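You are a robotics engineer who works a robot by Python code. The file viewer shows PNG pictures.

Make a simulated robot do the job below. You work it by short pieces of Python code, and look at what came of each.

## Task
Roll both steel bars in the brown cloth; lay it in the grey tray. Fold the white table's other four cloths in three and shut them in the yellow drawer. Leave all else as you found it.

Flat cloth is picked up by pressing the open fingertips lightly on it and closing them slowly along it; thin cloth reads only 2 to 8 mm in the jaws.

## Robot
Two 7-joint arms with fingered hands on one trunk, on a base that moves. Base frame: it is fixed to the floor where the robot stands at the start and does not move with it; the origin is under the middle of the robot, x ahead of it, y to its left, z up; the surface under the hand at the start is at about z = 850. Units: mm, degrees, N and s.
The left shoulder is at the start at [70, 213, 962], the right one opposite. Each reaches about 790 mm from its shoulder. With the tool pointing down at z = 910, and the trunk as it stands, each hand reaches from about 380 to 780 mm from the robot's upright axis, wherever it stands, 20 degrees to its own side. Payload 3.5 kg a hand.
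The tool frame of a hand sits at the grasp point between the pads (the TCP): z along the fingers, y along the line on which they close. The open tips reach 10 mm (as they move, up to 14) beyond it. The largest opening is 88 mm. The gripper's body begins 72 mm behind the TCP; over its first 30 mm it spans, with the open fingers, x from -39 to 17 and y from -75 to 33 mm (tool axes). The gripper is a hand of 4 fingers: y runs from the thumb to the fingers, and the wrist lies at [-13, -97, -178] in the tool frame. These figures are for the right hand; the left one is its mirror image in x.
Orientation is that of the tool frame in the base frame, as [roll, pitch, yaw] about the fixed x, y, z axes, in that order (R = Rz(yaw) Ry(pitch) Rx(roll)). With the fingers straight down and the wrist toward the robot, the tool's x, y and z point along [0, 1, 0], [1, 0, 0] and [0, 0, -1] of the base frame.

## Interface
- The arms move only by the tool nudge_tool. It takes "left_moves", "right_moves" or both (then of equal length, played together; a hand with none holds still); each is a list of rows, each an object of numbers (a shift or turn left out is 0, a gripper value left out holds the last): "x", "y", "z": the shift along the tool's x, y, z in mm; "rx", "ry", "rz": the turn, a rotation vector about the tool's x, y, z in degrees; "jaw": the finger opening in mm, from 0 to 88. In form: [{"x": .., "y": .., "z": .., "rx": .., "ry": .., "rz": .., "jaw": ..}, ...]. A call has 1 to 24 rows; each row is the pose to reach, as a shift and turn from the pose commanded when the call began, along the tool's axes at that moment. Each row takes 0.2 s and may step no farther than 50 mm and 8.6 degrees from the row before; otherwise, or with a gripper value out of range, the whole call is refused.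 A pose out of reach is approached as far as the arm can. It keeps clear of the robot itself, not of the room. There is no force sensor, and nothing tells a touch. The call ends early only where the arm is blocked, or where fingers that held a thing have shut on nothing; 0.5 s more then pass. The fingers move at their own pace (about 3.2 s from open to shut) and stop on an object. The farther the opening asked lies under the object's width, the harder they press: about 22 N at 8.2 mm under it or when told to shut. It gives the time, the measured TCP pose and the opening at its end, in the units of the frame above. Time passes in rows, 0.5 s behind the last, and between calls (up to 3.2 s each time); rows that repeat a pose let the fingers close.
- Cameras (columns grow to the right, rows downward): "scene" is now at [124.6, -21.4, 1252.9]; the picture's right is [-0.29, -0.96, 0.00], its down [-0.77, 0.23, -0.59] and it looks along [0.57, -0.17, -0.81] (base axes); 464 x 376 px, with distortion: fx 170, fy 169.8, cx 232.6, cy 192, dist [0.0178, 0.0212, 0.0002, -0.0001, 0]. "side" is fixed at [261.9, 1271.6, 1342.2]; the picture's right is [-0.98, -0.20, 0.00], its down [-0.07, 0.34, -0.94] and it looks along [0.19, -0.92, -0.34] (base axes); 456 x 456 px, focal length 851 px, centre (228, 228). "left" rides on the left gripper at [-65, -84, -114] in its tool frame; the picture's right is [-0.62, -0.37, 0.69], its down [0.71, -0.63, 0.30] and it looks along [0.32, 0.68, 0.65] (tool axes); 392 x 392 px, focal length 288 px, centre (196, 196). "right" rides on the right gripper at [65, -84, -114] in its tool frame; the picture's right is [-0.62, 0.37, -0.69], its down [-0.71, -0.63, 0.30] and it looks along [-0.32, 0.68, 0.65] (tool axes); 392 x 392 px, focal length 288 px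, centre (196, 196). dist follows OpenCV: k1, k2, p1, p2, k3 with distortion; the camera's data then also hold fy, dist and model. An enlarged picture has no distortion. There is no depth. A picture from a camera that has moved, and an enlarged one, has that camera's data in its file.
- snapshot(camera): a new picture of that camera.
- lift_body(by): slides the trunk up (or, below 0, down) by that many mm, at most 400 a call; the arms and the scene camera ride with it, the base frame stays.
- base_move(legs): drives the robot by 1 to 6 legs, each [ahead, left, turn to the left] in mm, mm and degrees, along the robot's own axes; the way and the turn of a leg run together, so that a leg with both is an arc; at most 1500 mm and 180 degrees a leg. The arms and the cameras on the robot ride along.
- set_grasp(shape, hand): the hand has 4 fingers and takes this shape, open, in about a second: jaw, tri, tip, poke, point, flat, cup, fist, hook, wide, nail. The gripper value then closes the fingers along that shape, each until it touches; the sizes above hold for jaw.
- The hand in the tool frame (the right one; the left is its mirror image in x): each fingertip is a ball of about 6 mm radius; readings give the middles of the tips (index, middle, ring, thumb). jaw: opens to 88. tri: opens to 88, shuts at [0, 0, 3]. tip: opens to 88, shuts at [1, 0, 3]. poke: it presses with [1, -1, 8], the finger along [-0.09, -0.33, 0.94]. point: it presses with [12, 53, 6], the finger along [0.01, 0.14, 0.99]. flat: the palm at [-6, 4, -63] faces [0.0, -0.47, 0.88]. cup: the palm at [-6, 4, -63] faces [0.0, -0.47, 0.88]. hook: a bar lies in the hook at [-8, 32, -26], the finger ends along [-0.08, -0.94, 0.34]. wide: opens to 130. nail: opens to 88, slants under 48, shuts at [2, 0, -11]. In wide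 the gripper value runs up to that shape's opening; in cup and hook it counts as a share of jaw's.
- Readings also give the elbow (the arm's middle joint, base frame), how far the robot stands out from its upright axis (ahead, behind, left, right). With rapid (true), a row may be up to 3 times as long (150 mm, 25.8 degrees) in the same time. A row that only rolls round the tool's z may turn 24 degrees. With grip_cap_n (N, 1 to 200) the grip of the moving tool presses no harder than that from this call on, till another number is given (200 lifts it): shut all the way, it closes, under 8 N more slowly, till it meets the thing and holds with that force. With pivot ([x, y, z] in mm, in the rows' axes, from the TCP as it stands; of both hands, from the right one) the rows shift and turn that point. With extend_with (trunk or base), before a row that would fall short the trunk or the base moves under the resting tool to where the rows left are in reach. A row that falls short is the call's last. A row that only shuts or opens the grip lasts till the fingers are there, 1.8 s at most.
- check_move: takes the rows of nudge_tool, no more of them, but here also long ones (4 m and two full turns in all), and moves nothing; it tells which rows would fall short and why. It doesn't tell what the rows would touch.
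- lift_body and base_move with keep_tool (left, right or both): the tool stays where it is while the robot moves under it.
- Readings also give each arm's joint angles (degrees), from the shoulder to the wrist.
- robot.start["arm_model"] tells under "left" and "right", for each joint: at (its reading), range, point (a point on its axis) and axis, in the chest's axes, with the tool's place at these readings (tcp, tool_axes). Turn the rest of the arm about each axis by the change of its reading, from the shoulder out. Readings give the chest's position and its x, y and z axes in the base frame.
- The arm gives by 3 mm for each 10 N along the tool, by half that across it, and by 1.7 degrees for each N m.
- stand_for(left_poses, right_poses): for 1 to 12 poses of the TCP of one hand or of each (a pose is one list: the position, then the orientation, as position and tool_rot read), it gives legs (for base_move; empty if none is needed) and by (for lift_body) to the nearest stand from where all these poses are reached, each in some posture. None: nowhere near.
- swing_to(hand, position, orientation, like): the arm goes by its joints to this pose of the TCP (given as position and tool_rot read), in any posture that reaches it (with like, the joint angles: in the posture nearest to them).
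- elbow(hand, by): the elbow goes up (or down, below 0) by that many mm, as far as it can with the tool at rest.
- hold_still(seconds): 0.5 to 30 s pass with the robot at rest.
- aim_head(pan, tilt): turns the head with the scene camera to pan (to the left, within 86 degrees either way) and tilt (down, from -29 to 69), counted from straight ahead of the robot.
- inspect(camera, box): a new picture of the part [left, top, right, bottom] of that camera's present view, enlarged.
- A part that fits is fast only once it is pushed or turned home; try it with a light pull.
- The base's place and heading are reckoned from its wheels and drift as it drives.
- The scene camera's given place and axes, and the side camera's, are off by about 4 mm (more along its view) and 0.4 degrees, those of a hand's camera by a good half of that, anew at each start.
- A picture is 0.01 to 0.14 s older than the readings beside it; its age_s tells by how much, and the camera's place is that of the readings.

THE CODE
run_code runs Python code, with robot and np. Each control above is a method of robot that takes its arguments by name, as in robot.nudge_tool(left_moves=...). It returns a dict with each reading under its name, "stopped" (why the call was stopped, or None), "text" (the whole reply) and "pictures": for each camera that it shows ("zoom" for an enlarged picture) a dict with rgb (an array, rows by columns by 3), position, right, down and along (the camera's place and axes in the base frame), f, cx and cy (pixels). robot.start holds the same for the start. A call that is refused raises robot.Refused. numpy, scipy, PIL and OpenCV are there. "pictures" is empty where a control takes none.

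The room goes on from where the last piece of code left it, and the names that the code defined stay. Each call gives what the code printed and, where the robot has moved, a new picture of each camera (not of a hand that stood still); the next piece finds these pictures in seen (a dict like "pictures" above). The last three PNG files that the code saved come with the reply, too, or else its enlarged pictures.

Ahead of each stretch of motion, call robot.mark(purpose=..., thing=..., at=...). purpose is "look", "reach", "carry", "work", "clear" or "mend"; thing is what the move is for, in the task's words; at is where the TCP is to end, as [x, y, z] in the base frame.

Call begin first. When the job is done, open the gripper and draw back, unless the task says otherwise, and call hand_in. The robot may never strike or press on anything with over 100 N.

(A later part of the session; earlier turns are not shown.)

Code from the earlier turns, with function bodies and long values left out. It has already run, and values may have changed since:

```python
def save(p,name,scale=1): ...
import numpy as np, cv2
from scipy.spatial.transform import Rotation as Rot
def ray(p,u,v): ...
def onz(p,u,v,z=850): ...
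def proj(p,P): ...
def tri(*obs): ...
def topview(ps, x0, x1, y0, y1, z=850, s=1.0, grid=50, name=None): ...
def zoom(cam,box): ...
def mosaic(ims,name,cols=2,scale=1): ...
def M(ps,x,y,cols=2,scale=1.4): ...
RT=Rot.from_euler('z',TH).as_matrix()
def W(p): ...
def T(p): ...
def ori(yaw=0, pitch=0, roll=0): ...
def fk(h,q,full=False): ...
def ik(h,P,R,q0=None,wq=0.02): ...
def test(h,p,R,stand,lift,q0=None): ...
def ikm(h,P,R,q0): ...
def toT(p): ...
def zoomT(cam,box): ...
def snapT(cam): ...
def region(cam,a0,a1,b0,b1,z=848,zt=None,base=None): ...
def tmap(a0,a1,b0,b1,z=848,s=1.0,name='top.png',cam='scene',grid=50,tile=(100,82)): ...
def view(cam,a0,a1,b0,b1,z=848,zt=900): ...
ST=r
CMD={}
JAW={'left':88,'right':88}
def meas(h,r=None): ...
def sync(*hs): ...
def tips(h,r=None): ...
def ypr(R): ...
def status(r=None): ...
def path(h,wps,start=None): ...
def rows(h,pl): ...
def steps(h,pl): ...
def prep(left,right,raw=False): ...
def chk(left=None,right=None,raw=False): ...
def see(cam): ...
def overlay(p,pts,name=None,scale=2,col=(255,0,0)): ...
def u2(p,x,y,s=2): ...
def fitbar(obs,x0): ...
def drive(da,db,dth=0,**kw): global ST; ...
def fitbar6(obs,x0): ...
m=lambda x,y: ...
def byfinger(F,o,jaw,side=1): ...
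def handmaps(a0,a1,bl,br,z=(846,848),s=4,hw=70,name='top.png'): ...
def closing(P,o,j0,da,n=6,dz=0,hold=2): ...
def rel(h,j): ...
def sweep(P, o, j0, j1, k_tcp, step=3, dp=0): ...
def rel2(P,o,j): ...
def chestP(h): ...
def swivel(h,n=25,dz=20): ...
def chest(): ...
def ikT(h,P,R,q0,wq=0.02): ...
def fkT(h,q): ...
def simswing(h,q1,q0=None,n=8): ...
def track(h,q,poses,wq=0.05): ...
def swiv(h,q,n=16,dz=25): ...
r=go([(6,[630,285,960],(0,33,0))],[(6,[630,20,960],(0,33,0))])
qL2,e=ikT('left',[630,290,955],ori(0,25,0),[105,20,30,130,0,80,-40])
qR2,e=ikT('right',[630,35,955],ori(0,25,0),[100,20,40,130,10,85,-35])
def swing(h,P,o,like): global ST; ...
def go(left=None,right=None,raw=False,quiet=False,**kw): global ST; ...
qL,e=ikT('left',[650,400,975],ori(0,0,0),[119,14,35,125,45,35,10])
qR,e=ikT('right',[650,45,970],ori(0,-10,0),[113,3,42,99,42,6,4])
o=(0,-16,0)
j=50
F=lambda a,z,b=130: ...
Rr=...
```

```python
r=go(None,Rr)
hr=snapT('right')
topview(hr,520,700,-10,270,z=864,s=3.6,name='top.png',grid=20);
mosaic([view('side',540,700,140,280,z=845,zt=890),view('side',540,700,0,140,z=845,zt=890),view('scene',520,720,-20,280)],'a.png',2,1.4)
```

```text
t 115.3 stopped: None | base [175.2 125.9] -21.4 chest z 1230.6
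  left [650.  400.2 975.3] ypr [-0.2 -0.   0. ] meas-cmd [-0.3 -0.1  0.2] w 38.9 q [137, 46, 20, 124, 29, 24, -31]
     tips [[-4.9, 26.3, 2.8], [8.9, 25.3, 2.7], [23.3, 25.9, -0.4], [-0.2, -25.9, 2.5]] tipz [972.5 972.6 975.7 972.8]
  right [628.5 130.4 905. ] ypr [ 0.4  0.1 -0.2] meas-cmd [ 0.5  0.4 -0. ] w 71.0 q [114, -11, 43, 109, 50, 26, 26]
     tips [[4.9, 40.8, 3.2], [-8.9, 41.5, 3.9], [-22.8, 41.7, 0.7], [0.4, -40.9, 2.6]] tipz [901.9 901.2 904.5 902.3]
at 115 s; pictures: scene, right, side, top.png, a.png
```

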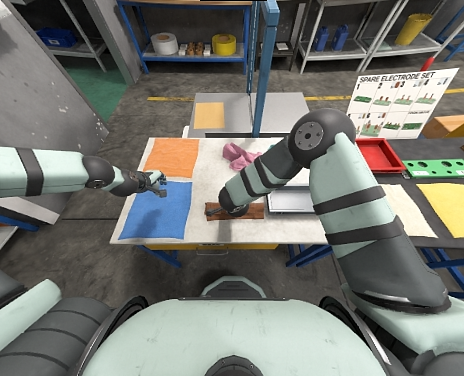

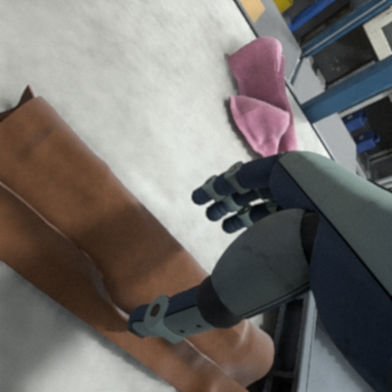

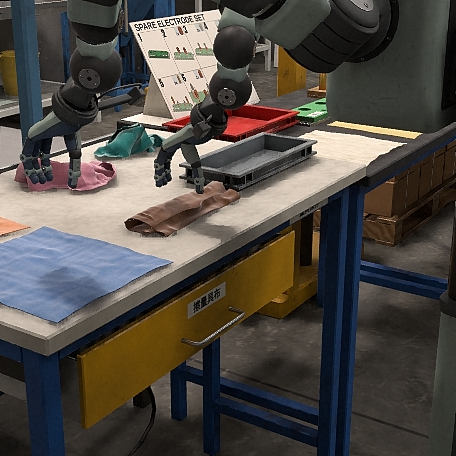

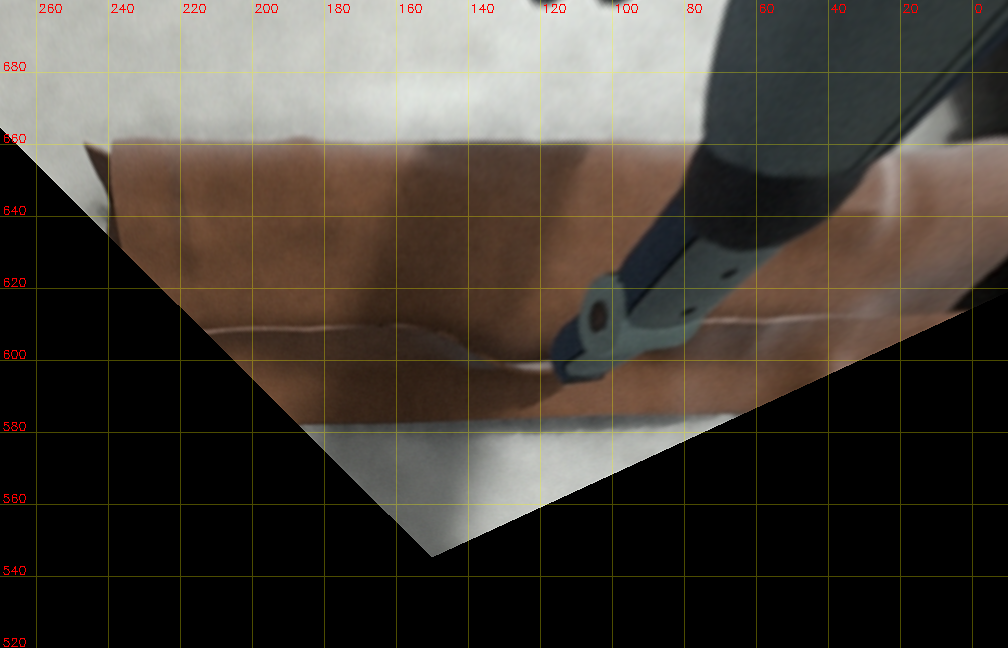

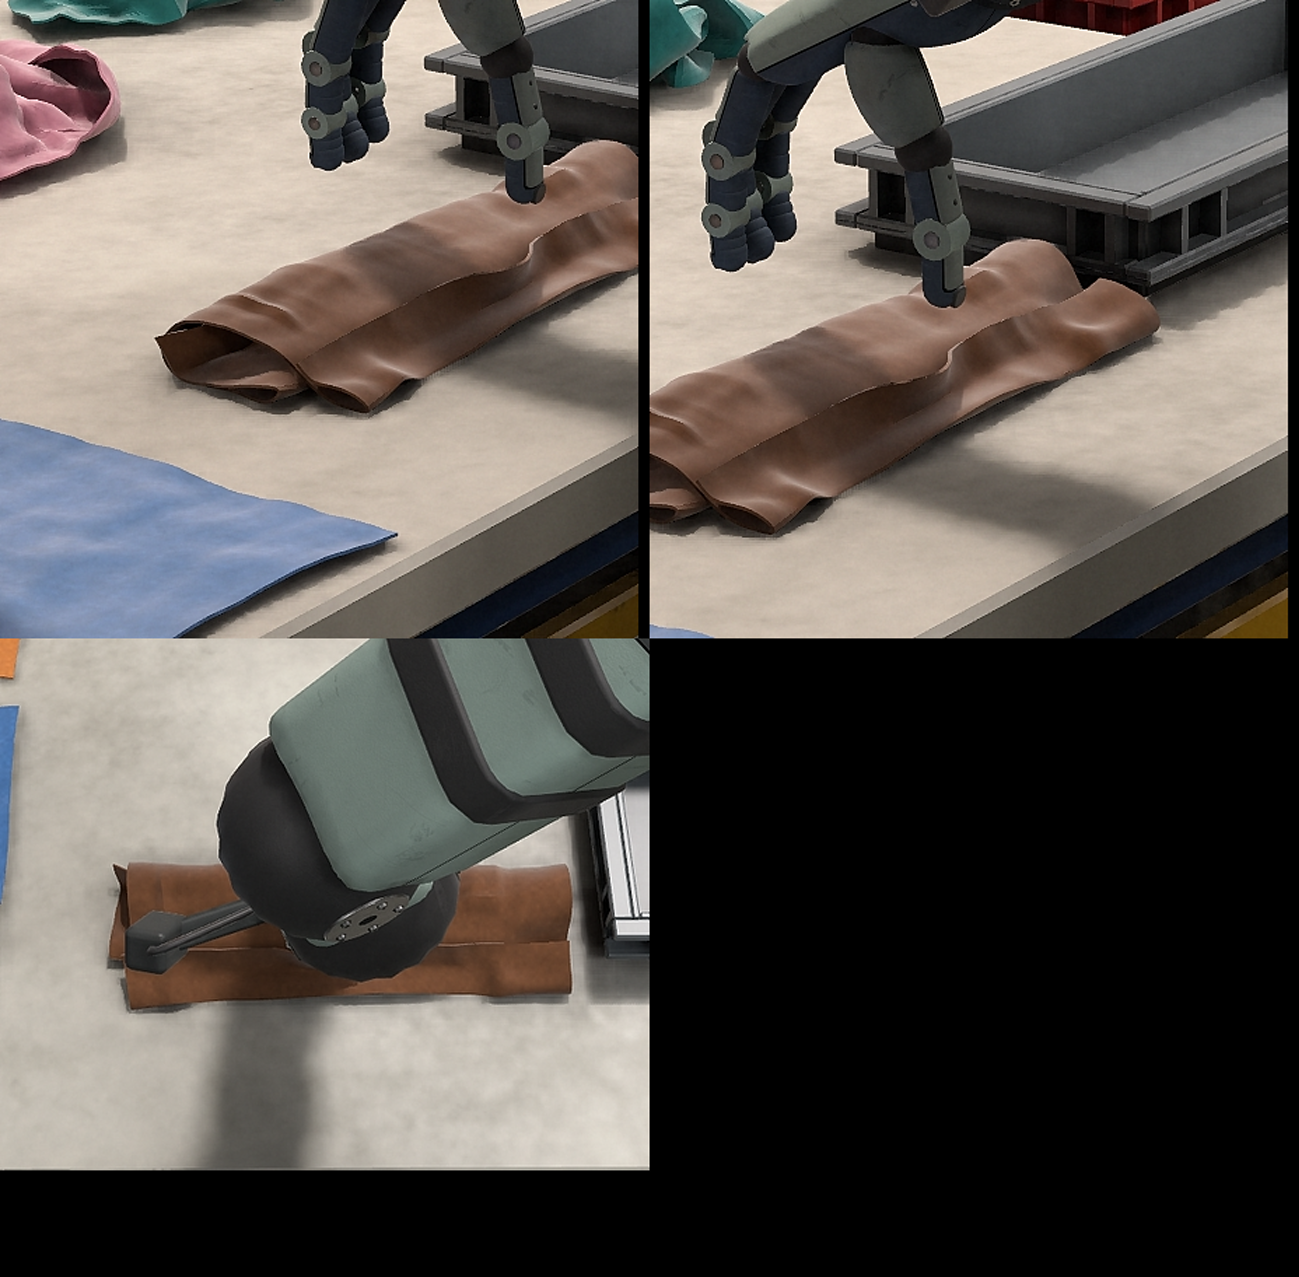

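```python
robot.mark(purpose="work",thing="brown cloth round the bars",at=W([515,130,862]).tolist())
o=(0,-5,0); j=70
F=lambda a,z,b=130: byfinger([a,b,z],o,j)
Rr=[(3,F(616,886),o,j),(2,F(608,872)),(2,F(601,862)),(2,F(590,858.5)),(4,F(552,858)),(3,F(560,892)),(5,[632,130,900],(0,0,0),70)]
r=go(None,Rr)
hr=snapT('right')
topview(hr,520,700,-10,270,z=864,s=3.6,name='top.png',grid=20);
mosaic([view('side',540,700,140,280,z=845,zt=890),view('side',540,700,0,140,z=845,zt=890),view('scene',520,720,-20,280)],'a.png',2,1.4)
```

```text
t 120.8 stopped: None | base [175.2 125.9] -21.4 chest z 1231.3
  left [650.2 400.3 975.1] ypr [-0.2 -0.   0. ] meas-cmd [-0.1 -0.   0. ] w 38.9 q [136, 46, 20, 124, 29, 24, -31]
     tips [[-4.9, 26.3, 2.8], [8.9, 25.3, 2.7], [23.3, 25.9, -0.4], [-0.2, -25.9, 2.5]] tipz [972.3 972.4 975.5 972.6]
  right [631.4 130.3 900.4] ypr [ 0.3 -0.   0.2] meas-cmd [-0.6  0.3  0.4] w 71.4 q [108, -5, 49, 107, 57, 30, 21]
     tips [[4.9, 40.8, 3.2], [-8.9, 41.5, 3.9], [-22.8, 41.7, 0.7], [0.4, -40.9, 2.6]] tipz [897.2 896.5 899.6 897.8]
at 121 s; pictures: scene, right, side, top.png, a.png
```

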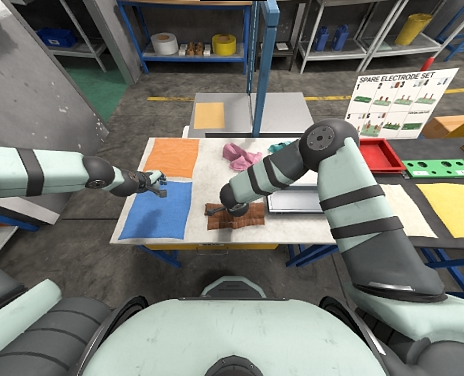

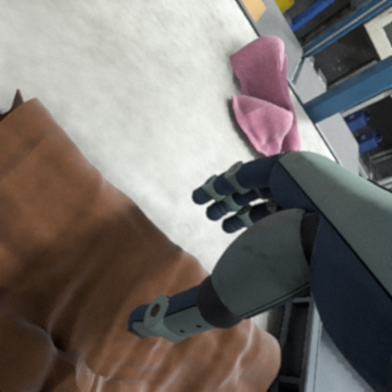

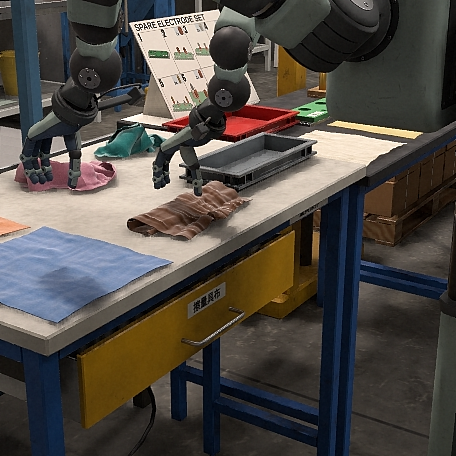

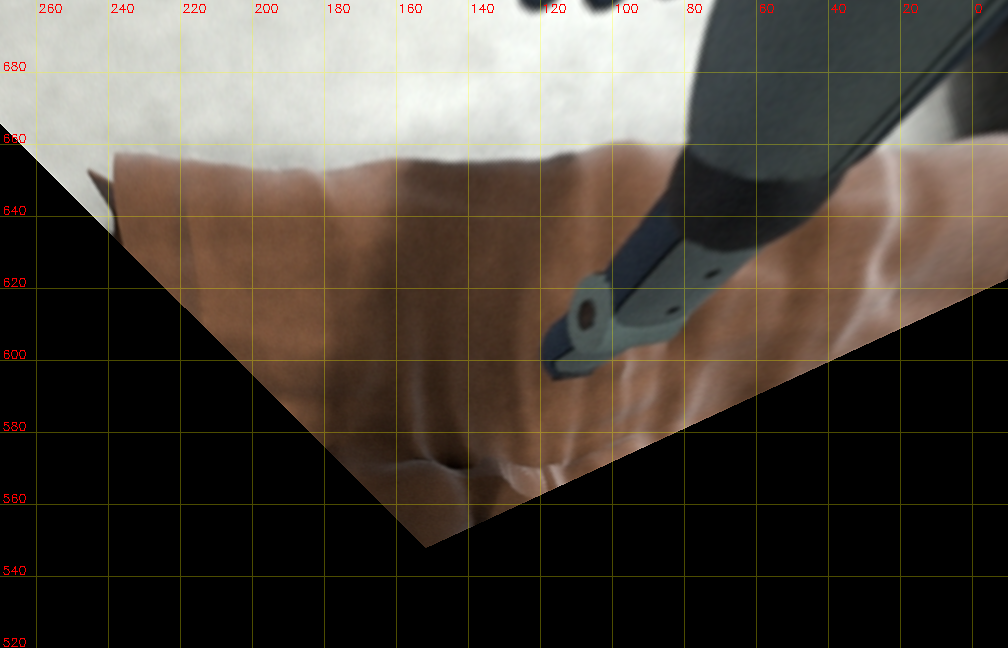

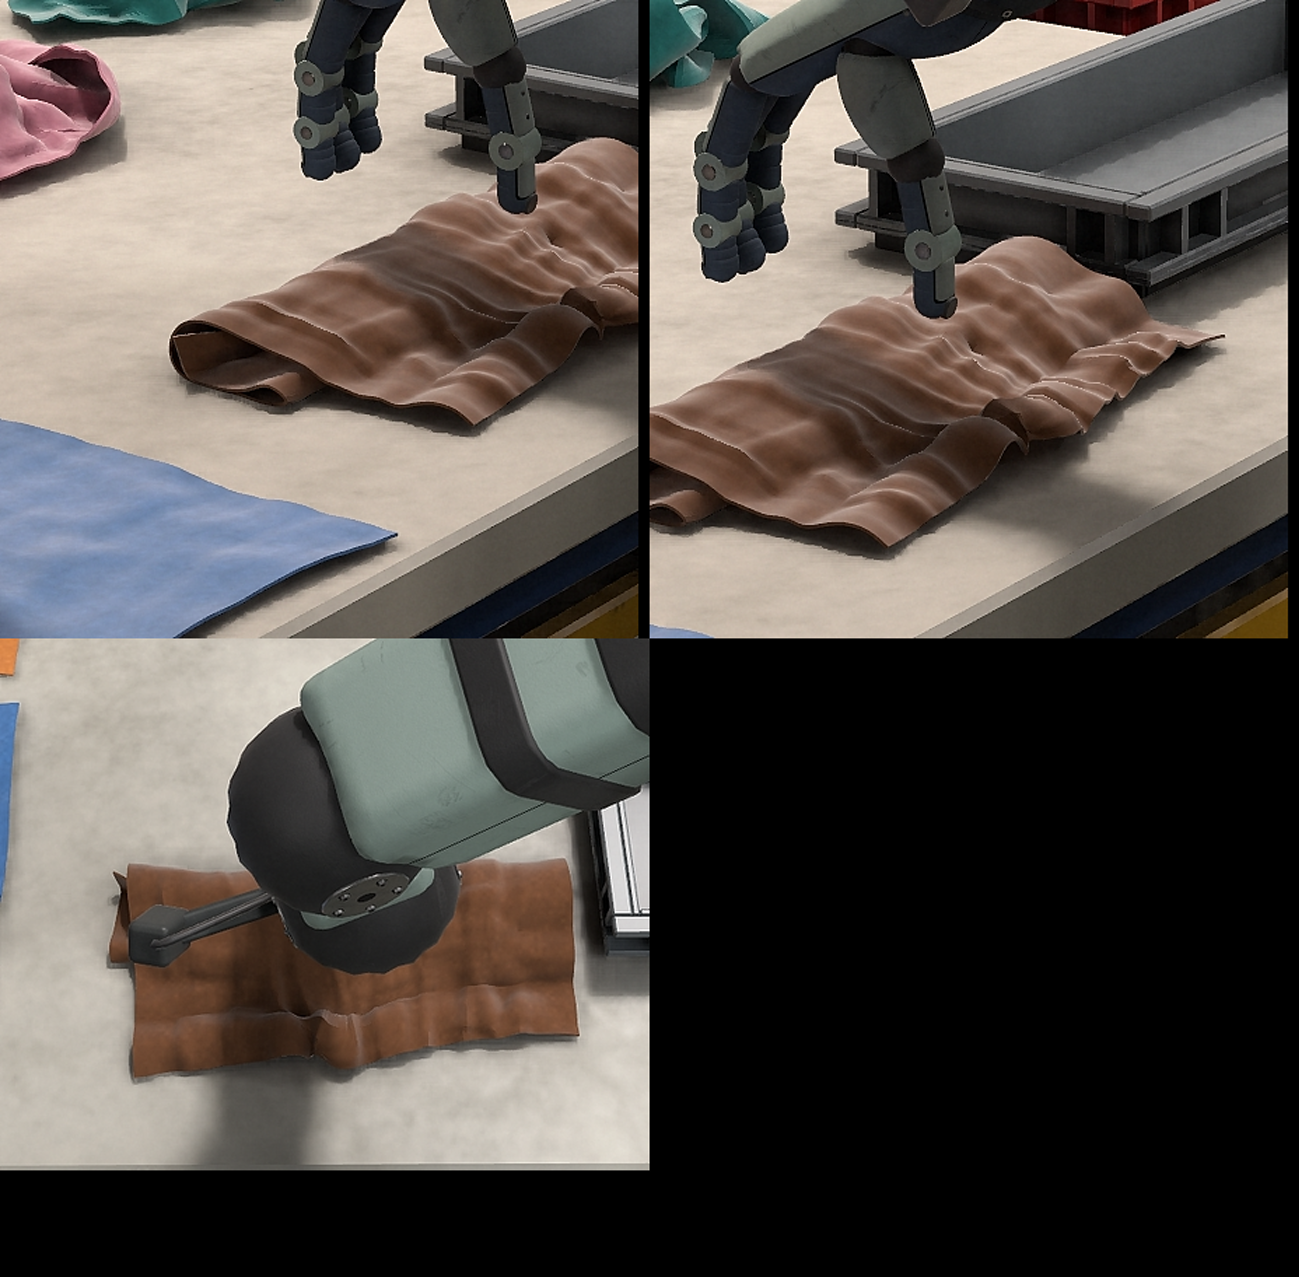

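```python
robot.mark(purpose="reach",thing="cloth roll with the bars",at=W([630,129,861.5]).tolist())
r=go(None,[(2,[630,129,878],(0,0,0),66),(3,[630,129,861.5]),(7,None,None,(28,)),(2,None)],grip_cap_n=200)
mosaic([view('side',580,690,70,190,z=845,zt=890),snapT('right')],'a.png',2,1.4)
```

```text
t 125.1 stopped: None | base [175.2 125.9] -21.4 chest z 1231.3
  left [650.2 400.2 975.2] ypr [-0.2 -0.   0. ] meas-cmd [-0.1 -0.1  0.1] w 38.9 q [136, 46, 20, 124, 29, 24, -31]
     tips [[-4.9, 26.3, 2.8], [8.9, 25.3, 2.7], [23.3, 25.9, -0.4], [-0.2, -25.9, 2.5]] tipz [972.4 972.5 975.6 972.7]
  right [629.8 128.7 862.3] ypr [ 0.5 -0.   0.1] meas-cmd [-0.2 -0.3  0.8] w 32.1 q [102, -7, 45, 103, 54, 33, 19]
     tips [[4.3, 24.8, 2.1], [-7.9, 23.4, 2.5], [-22.5, 24.1, 0.0], [1.3, -24.6, 3.3]] tipz [860.2 859.8 862.3 859. ]
at 125 s; pictures: scene, right, side, a.png
```

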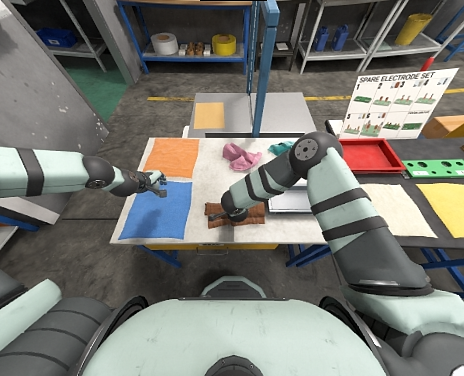

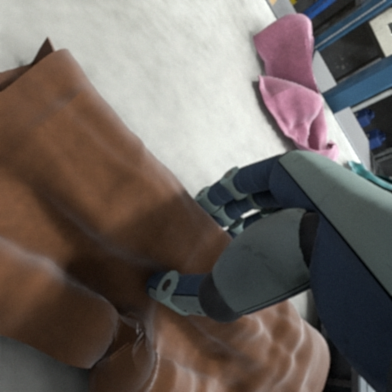

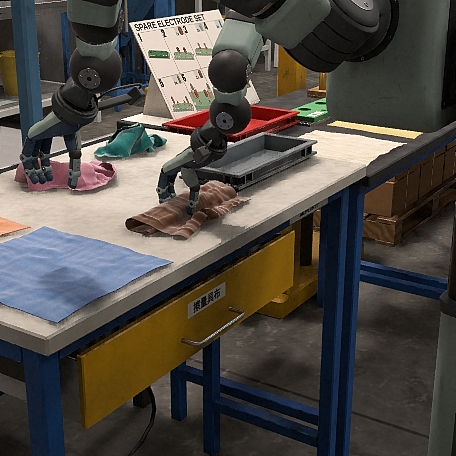

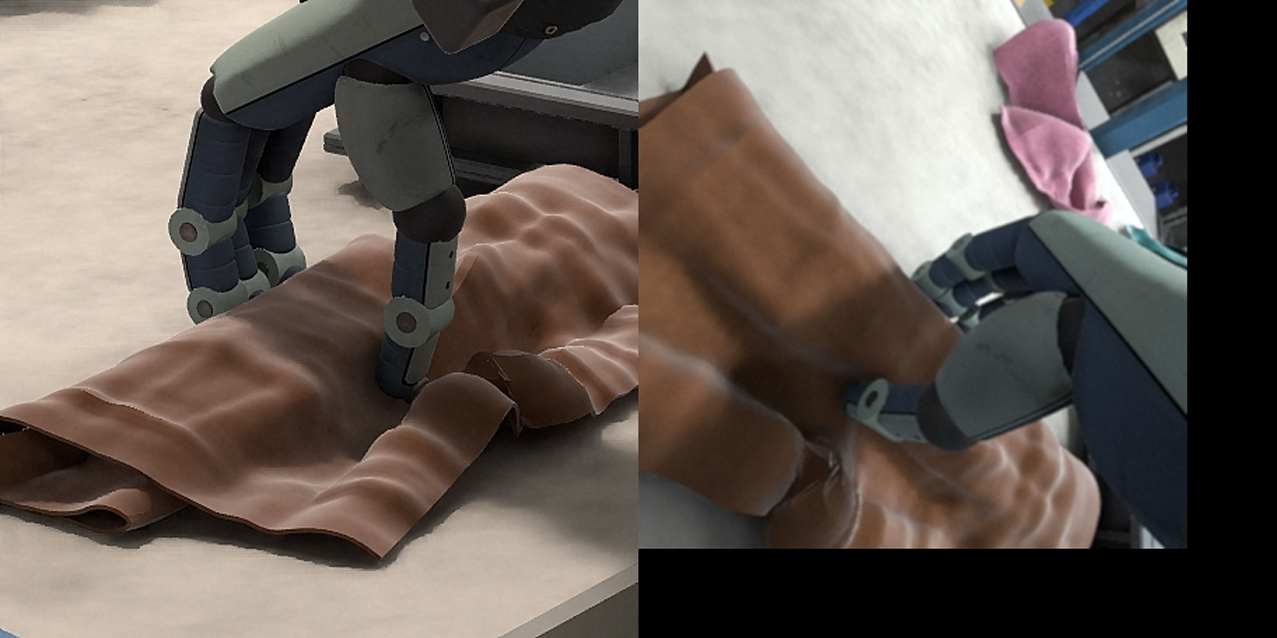

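```python
robot.mark(purpose="carry",thing="cloth roll with the bars",at=W([690,-183,940]).tolist())
r=go(None,[(1,None,None,21),(3,[630,129,880]),(4,[635,125,935])])
mosaic([view('side',560,690,-10,270,z=845,zt=950),snapT('right'),view('scene',520,760,-20,280)],'a.png',2,1.4)
```

```text
t 127.1 stopped: None | base [175.1 125.8] -21.4 chest z 1230.7
  left [650.3 400.1 975.2] ypr [-0.2 -0.   0. ] meas-cmd [-0.  -0.2  0.1] w 38.9 q [137, 46, 20, 124, 29, 24, -31]
     tips [[-4.9, 26.3, 2.8], [8.9, 25.3, 2.7], [23.3, 25.9, -0.4], [-0.2, -25.9, 2.5]] tipz [972.4 972.5 975.6 972.7]
  right [634.5 124.5 935.5] ypr [ 0.3 -0.   0.3] meas-cmd [-0.5 -0.5  0.5] w 30.4 q [113, -2, 52, 111, 59, 26, 21]
     tips [[5.1, 25.4, 3.7], [-7.9, 23.4, 2.5], [-22.8, 22.7, -1.1], [1.6, -23.3, 2.8]] tipz [931.8 933.  936.5 932.7]
at 128 s; pictures: scene, right, side, a.png
```

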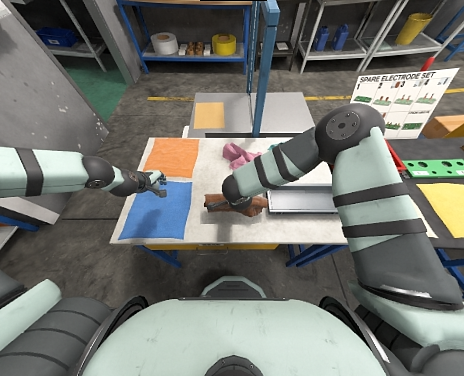

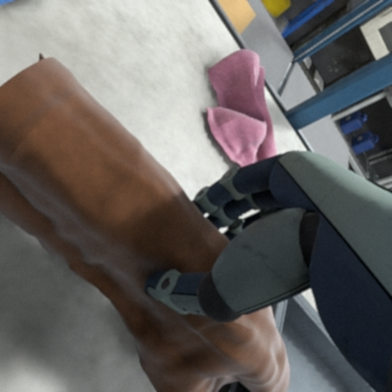

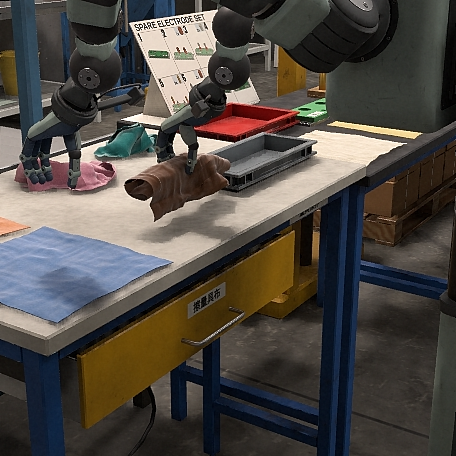

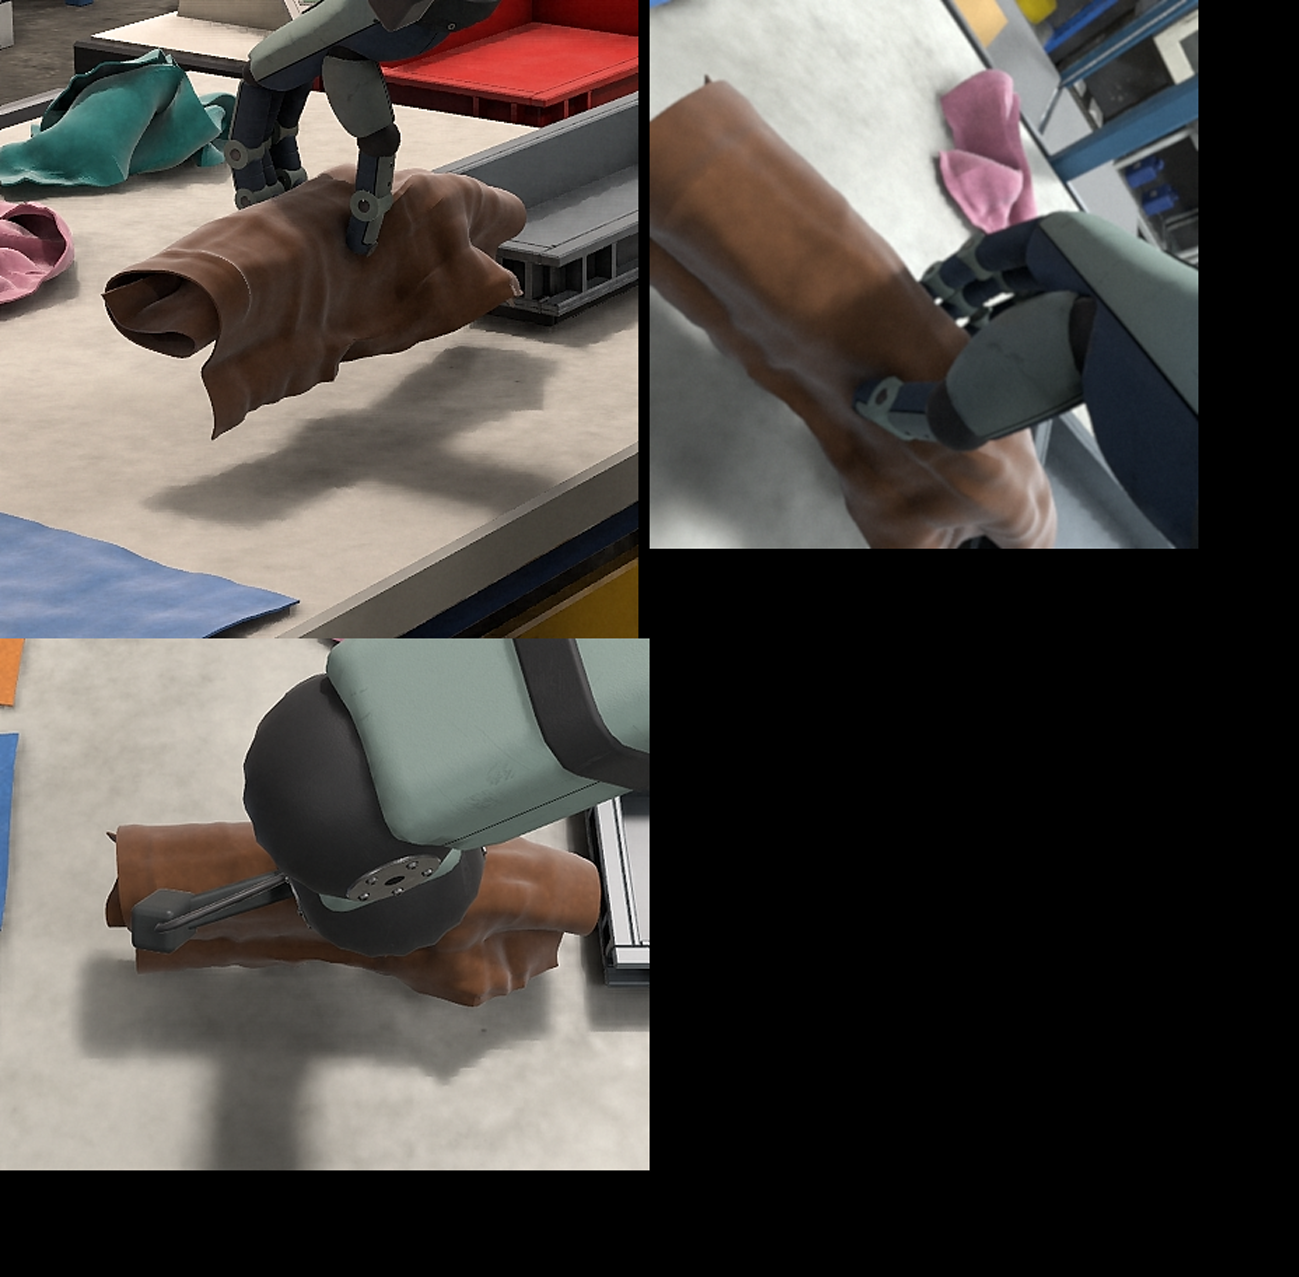

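```python
Rr=[(3,[660,80,962]),(7,[775,-150,962]),(2,[798,-172,940]),(2,[795,-172,912]),(4,[730,-172,906])]
r=go(None,Rr)
mosaic([view('side',600,800,-340,-20,z=845,zt=930),snapT('right'),view('scene',580,820,-370,0)],'a.png',2,1.4)
hr=snapT('right')
topview(hr,580,780,-360,0,z=886,s=3,name='top.png',grid=20);
```

```text
t 132.9 stopped: None | base [175.1 125.8] -21.4 chest z 1230.0
  left [650.5 399.1 975.1] ypr [-0.2 -0.   0.1] meas-cmd [ 0.2 -1.2  0. ] w 38.9 q [137, 46, 20, 124, 29, 24, -31]
     tips [[-4.9, 26.3, 2.8], [8.9, 25.3, 2.7], [23.3, 25.9, -0.4], [-0.2, -25.9, 2.5]] tipz [972.3 972.4 975.5 972.6]
  right [ 730.6 -171.8  906.2] ypr [ 0.3 -0.   0.1] meas-cmd [0.6 0.2 0.2] w 30.4 q [115, 44, 28, 99, 20, 17, -42]
     tips [[5.1, 25.4, 3.7], [-7.9, 23.4, 2.5], [-22.8, 22.7, -1.1], [1.6, -23.3, 2.8]] tipz [902.5 903.7 907.3 903.4]
at 133 s; pictures: scene, right, side, a.png, top.png
```

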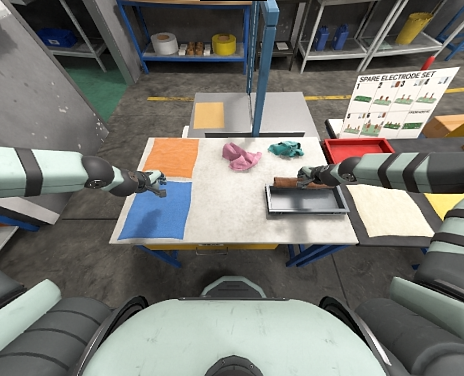

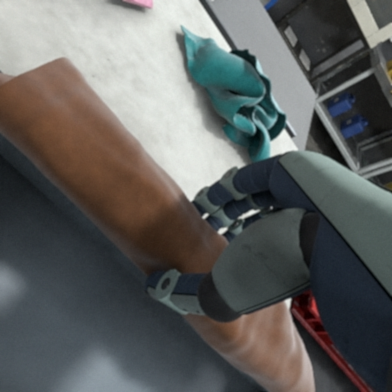

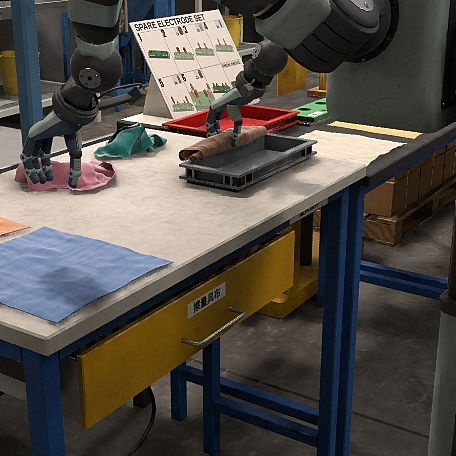

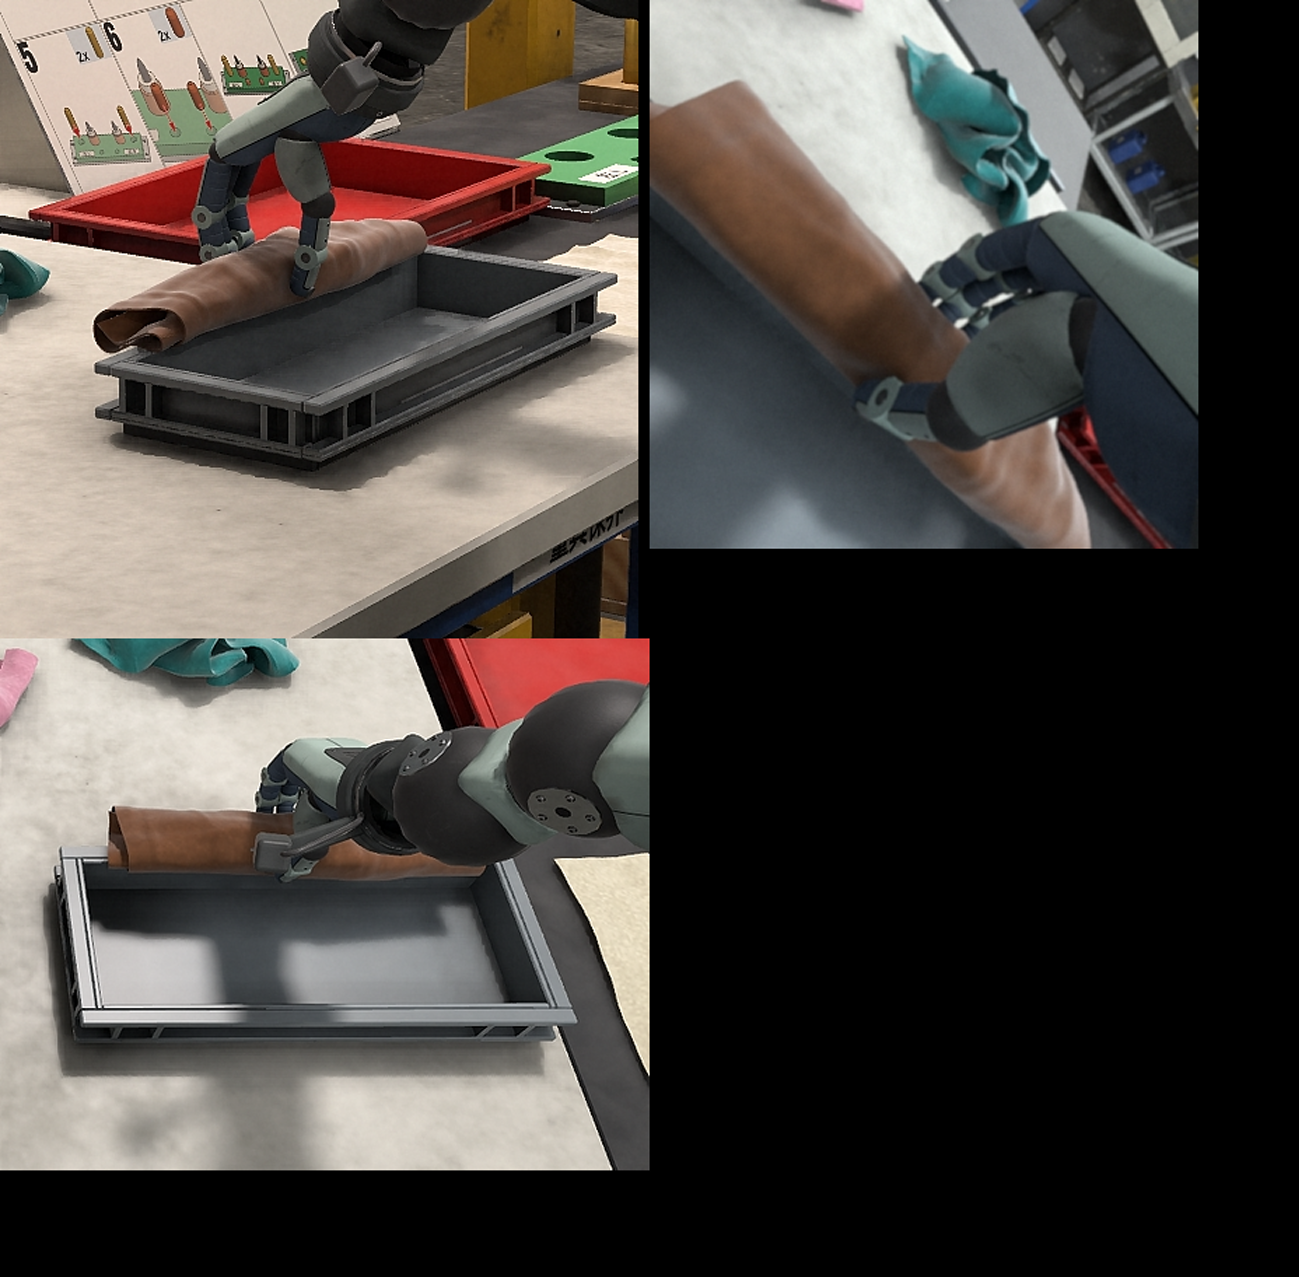

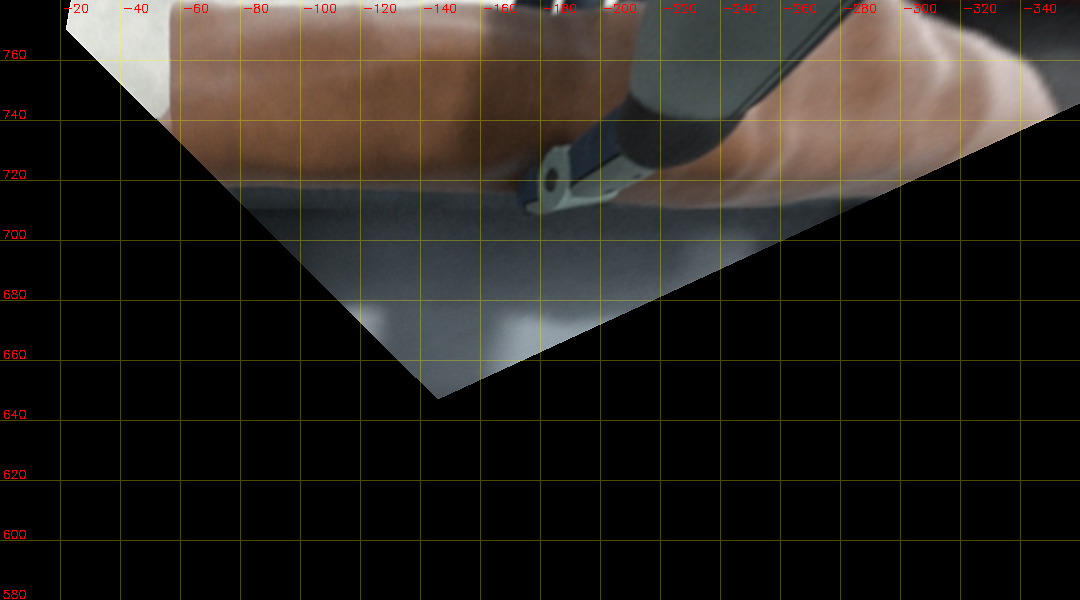

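```python
ZZ=[view('side',600,800,-340,-20,z=845,zt=930),snapT('right'),view('scene',580,820,-370,0)]
print('floor far right',tri(M(ZZ,417,311),M(ZZ,478,890)))
print('rim near right',tri(M(ZZ,617,273),M(ZZ,576,1020)))
print('rim near left',tri(M(ZZ,312,404),M(ZZ,80,1022)))
print('rim far left',tri(M(ZZ,95,362),M(ZZ,62,847)))
ps=tmap(580,780,-380,0,z=884,s=3,grid=20)
```

```text
floor far right (array([ 732.2, -336.8,  843.4]), [7.3, 7.3])
rim near right (array([ 603.1, -341.2,  885. ]), [5.2, 5.2])
rim near left (array([602.4, -16.9, 885.3]), [6.5, 6.5])
rim far left (array([740.6, -20. , 884.5]), [5.2, 5.2])
at 133 s; pictures: top.png
```

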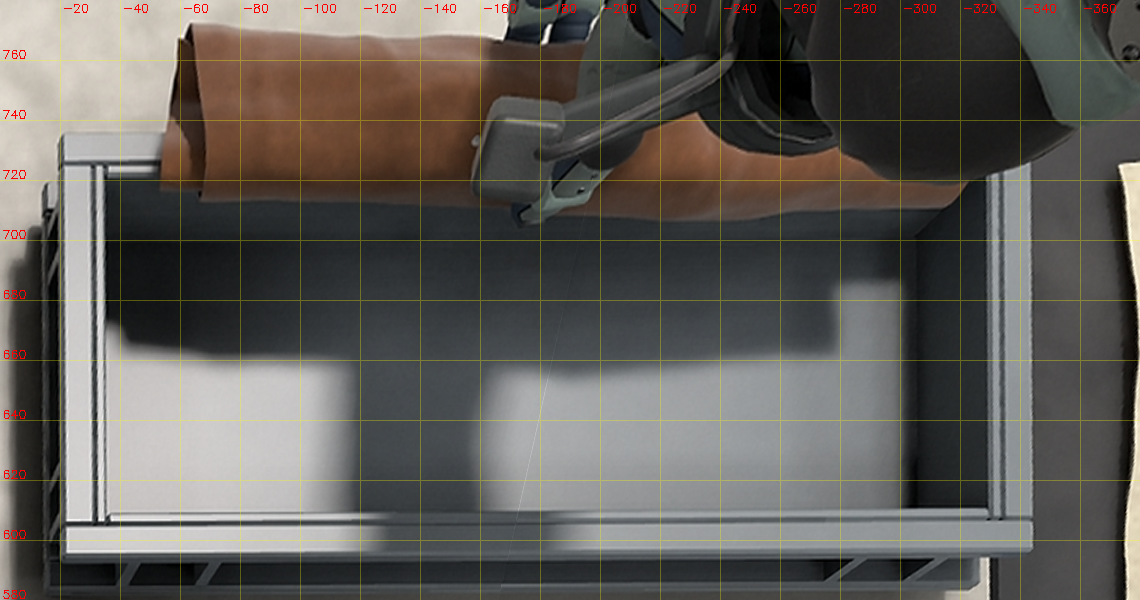

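```python
robot.mark(purpose="carry",thing="cloth roll into the grey tray",at=W([668,-172,867]).tolist())
r=go(None,[(2,[700,-172,904]),(2,[686,-172,893]),(2,[675,-172,880]),(3,[667,-172,867])])
mosaic([view('side',600,760,-340,-20,z=845,zt=930),snapT('right'),view('scene',580,780,-370,0)],'a.png',2,1.4)
```

```text
t 135.2 stopped: None | base [175.2 125.9] -21.4 chest z 1230.4
  left [650.2 399.1 975.2] ypr [-0.2 -0.   0.1] meas-cmd [-0.1 -1.2  0.1] w 38.9 q [137, 46, 20, 124, 29, 24, -31]
     tips [[-4.9, 26.3, 2.8], [8.9, 25.3, 2.7], [23.3, 25.9, -0.4], [-0.2, -25.9, 2.5]] tipz [972.4 972.5 975.6 972.7]
  right [ 668.  -172.1  867.7] ypr [ 0.5 -0.   0.1] meas-cmd [ 1.  -0.1  0.7] w 30.4 q [112, 51, 25, 110, 14, 28, -47]
     tips [[5.1, 25.4, 3.7], [-7.9, 23.4, 2.5], [-22.8, 22.7, -1.1], [1.6, -23.3, 2.8]] tipz [864.  865.2 868.8 864.9]
at 135 s; pictures: scene, right, side, a.png
```

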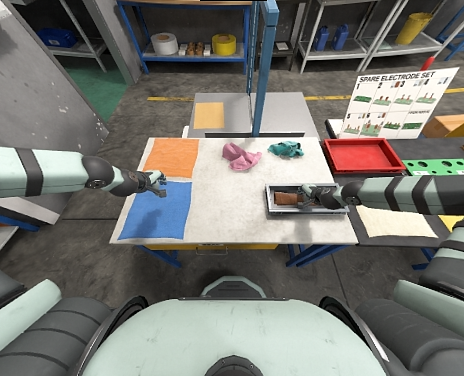

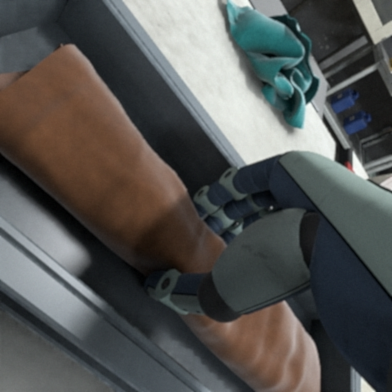

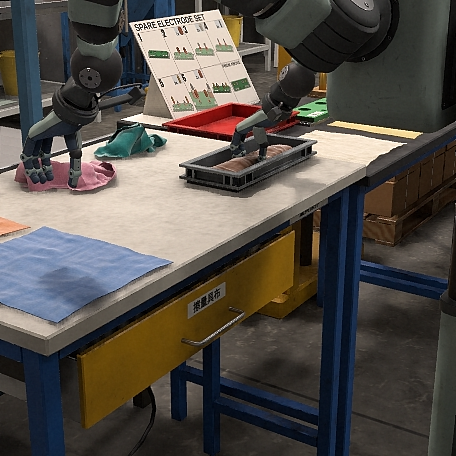

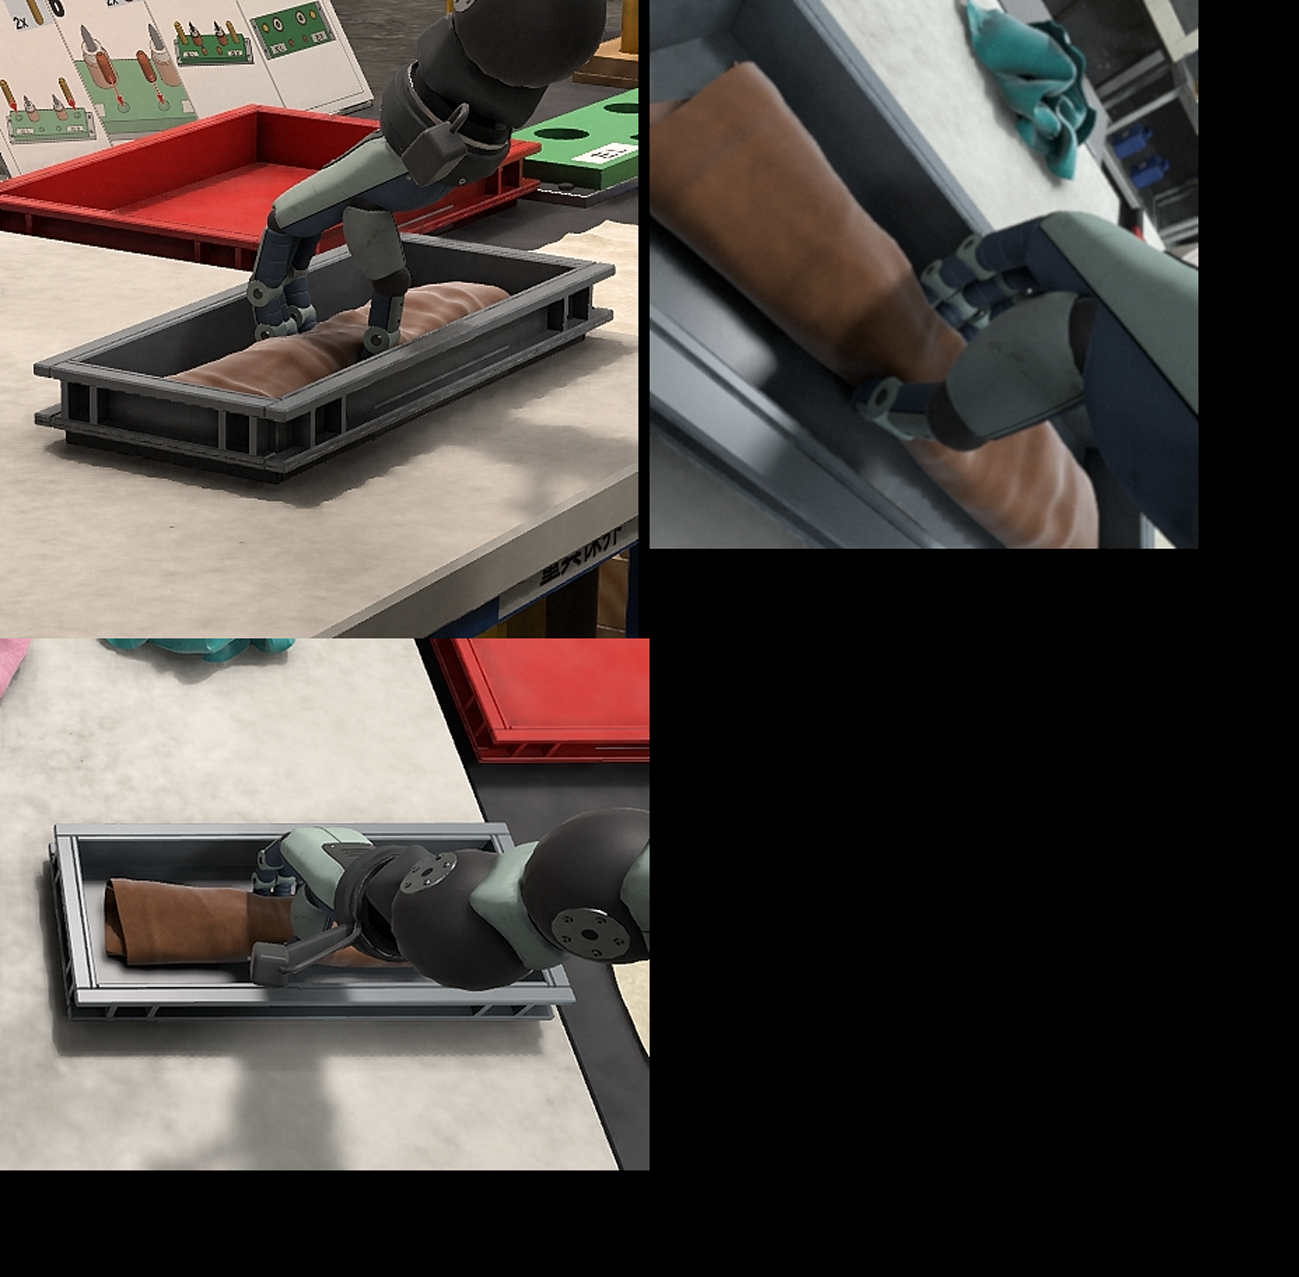

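```python
robot.mark(purpose="clear",thing="cloth roll in the grey tray",at=W([700,-110,975]).tolist())
r=go(None,[(1,[667,-172,866]),(1,None,None,54),(2,[667,-172,885]),(3,[670,-165,935]),(4,[700,-120,990],(0,10,0),40)])
ps=tmap(800,1090,-290,230,z=860,s=2.6,grid=20,tile=(60,50))
mosaic([view('side',820,1040,-40,200,z=845,zt=900),view('side',900,1060,-260,-50,z=845,zt=900),view('scene',590,750,-350,-10),snapT('right')],'a.png',2,1.4)
```

```text
t 138.5 stopped: None | base [175.2 125.9] -21.4 chest z 1231.7
  left [649.9 399.9 975. ] ypr [-0.2 -0.   0.1] meas-cmd [-0.4 -0.5 -0.1] w 38.9 q [136, 46, 20, 124, 29, 24, -31]
     tips [[-4.9, 26.3, 2.8], [8.9, 25.3, 2.7], [23.3, 25.9, -0.4], [-0.2, -25.9, 2.5]] tipz [972.2 972.3 975.4 972.5]
  right [ 699.7 -119.8  990.4] ypr [0.2 9.9 0.1] meas-cmd [-0.3  0.2  0.4] w 39.9 q [128, 47, 31, 120, 29, 33, -33]
     tips [[4.8, 25.6, 2.8], [-9.3, 26.2, 3.5], [-22.1, 27.7, 0.1], [0.3, -27.0, 1.6]] tipz [992.1 991.4 995.  984.2]
at 138 s; pictures: scene, right, side, top.png, a.png
```

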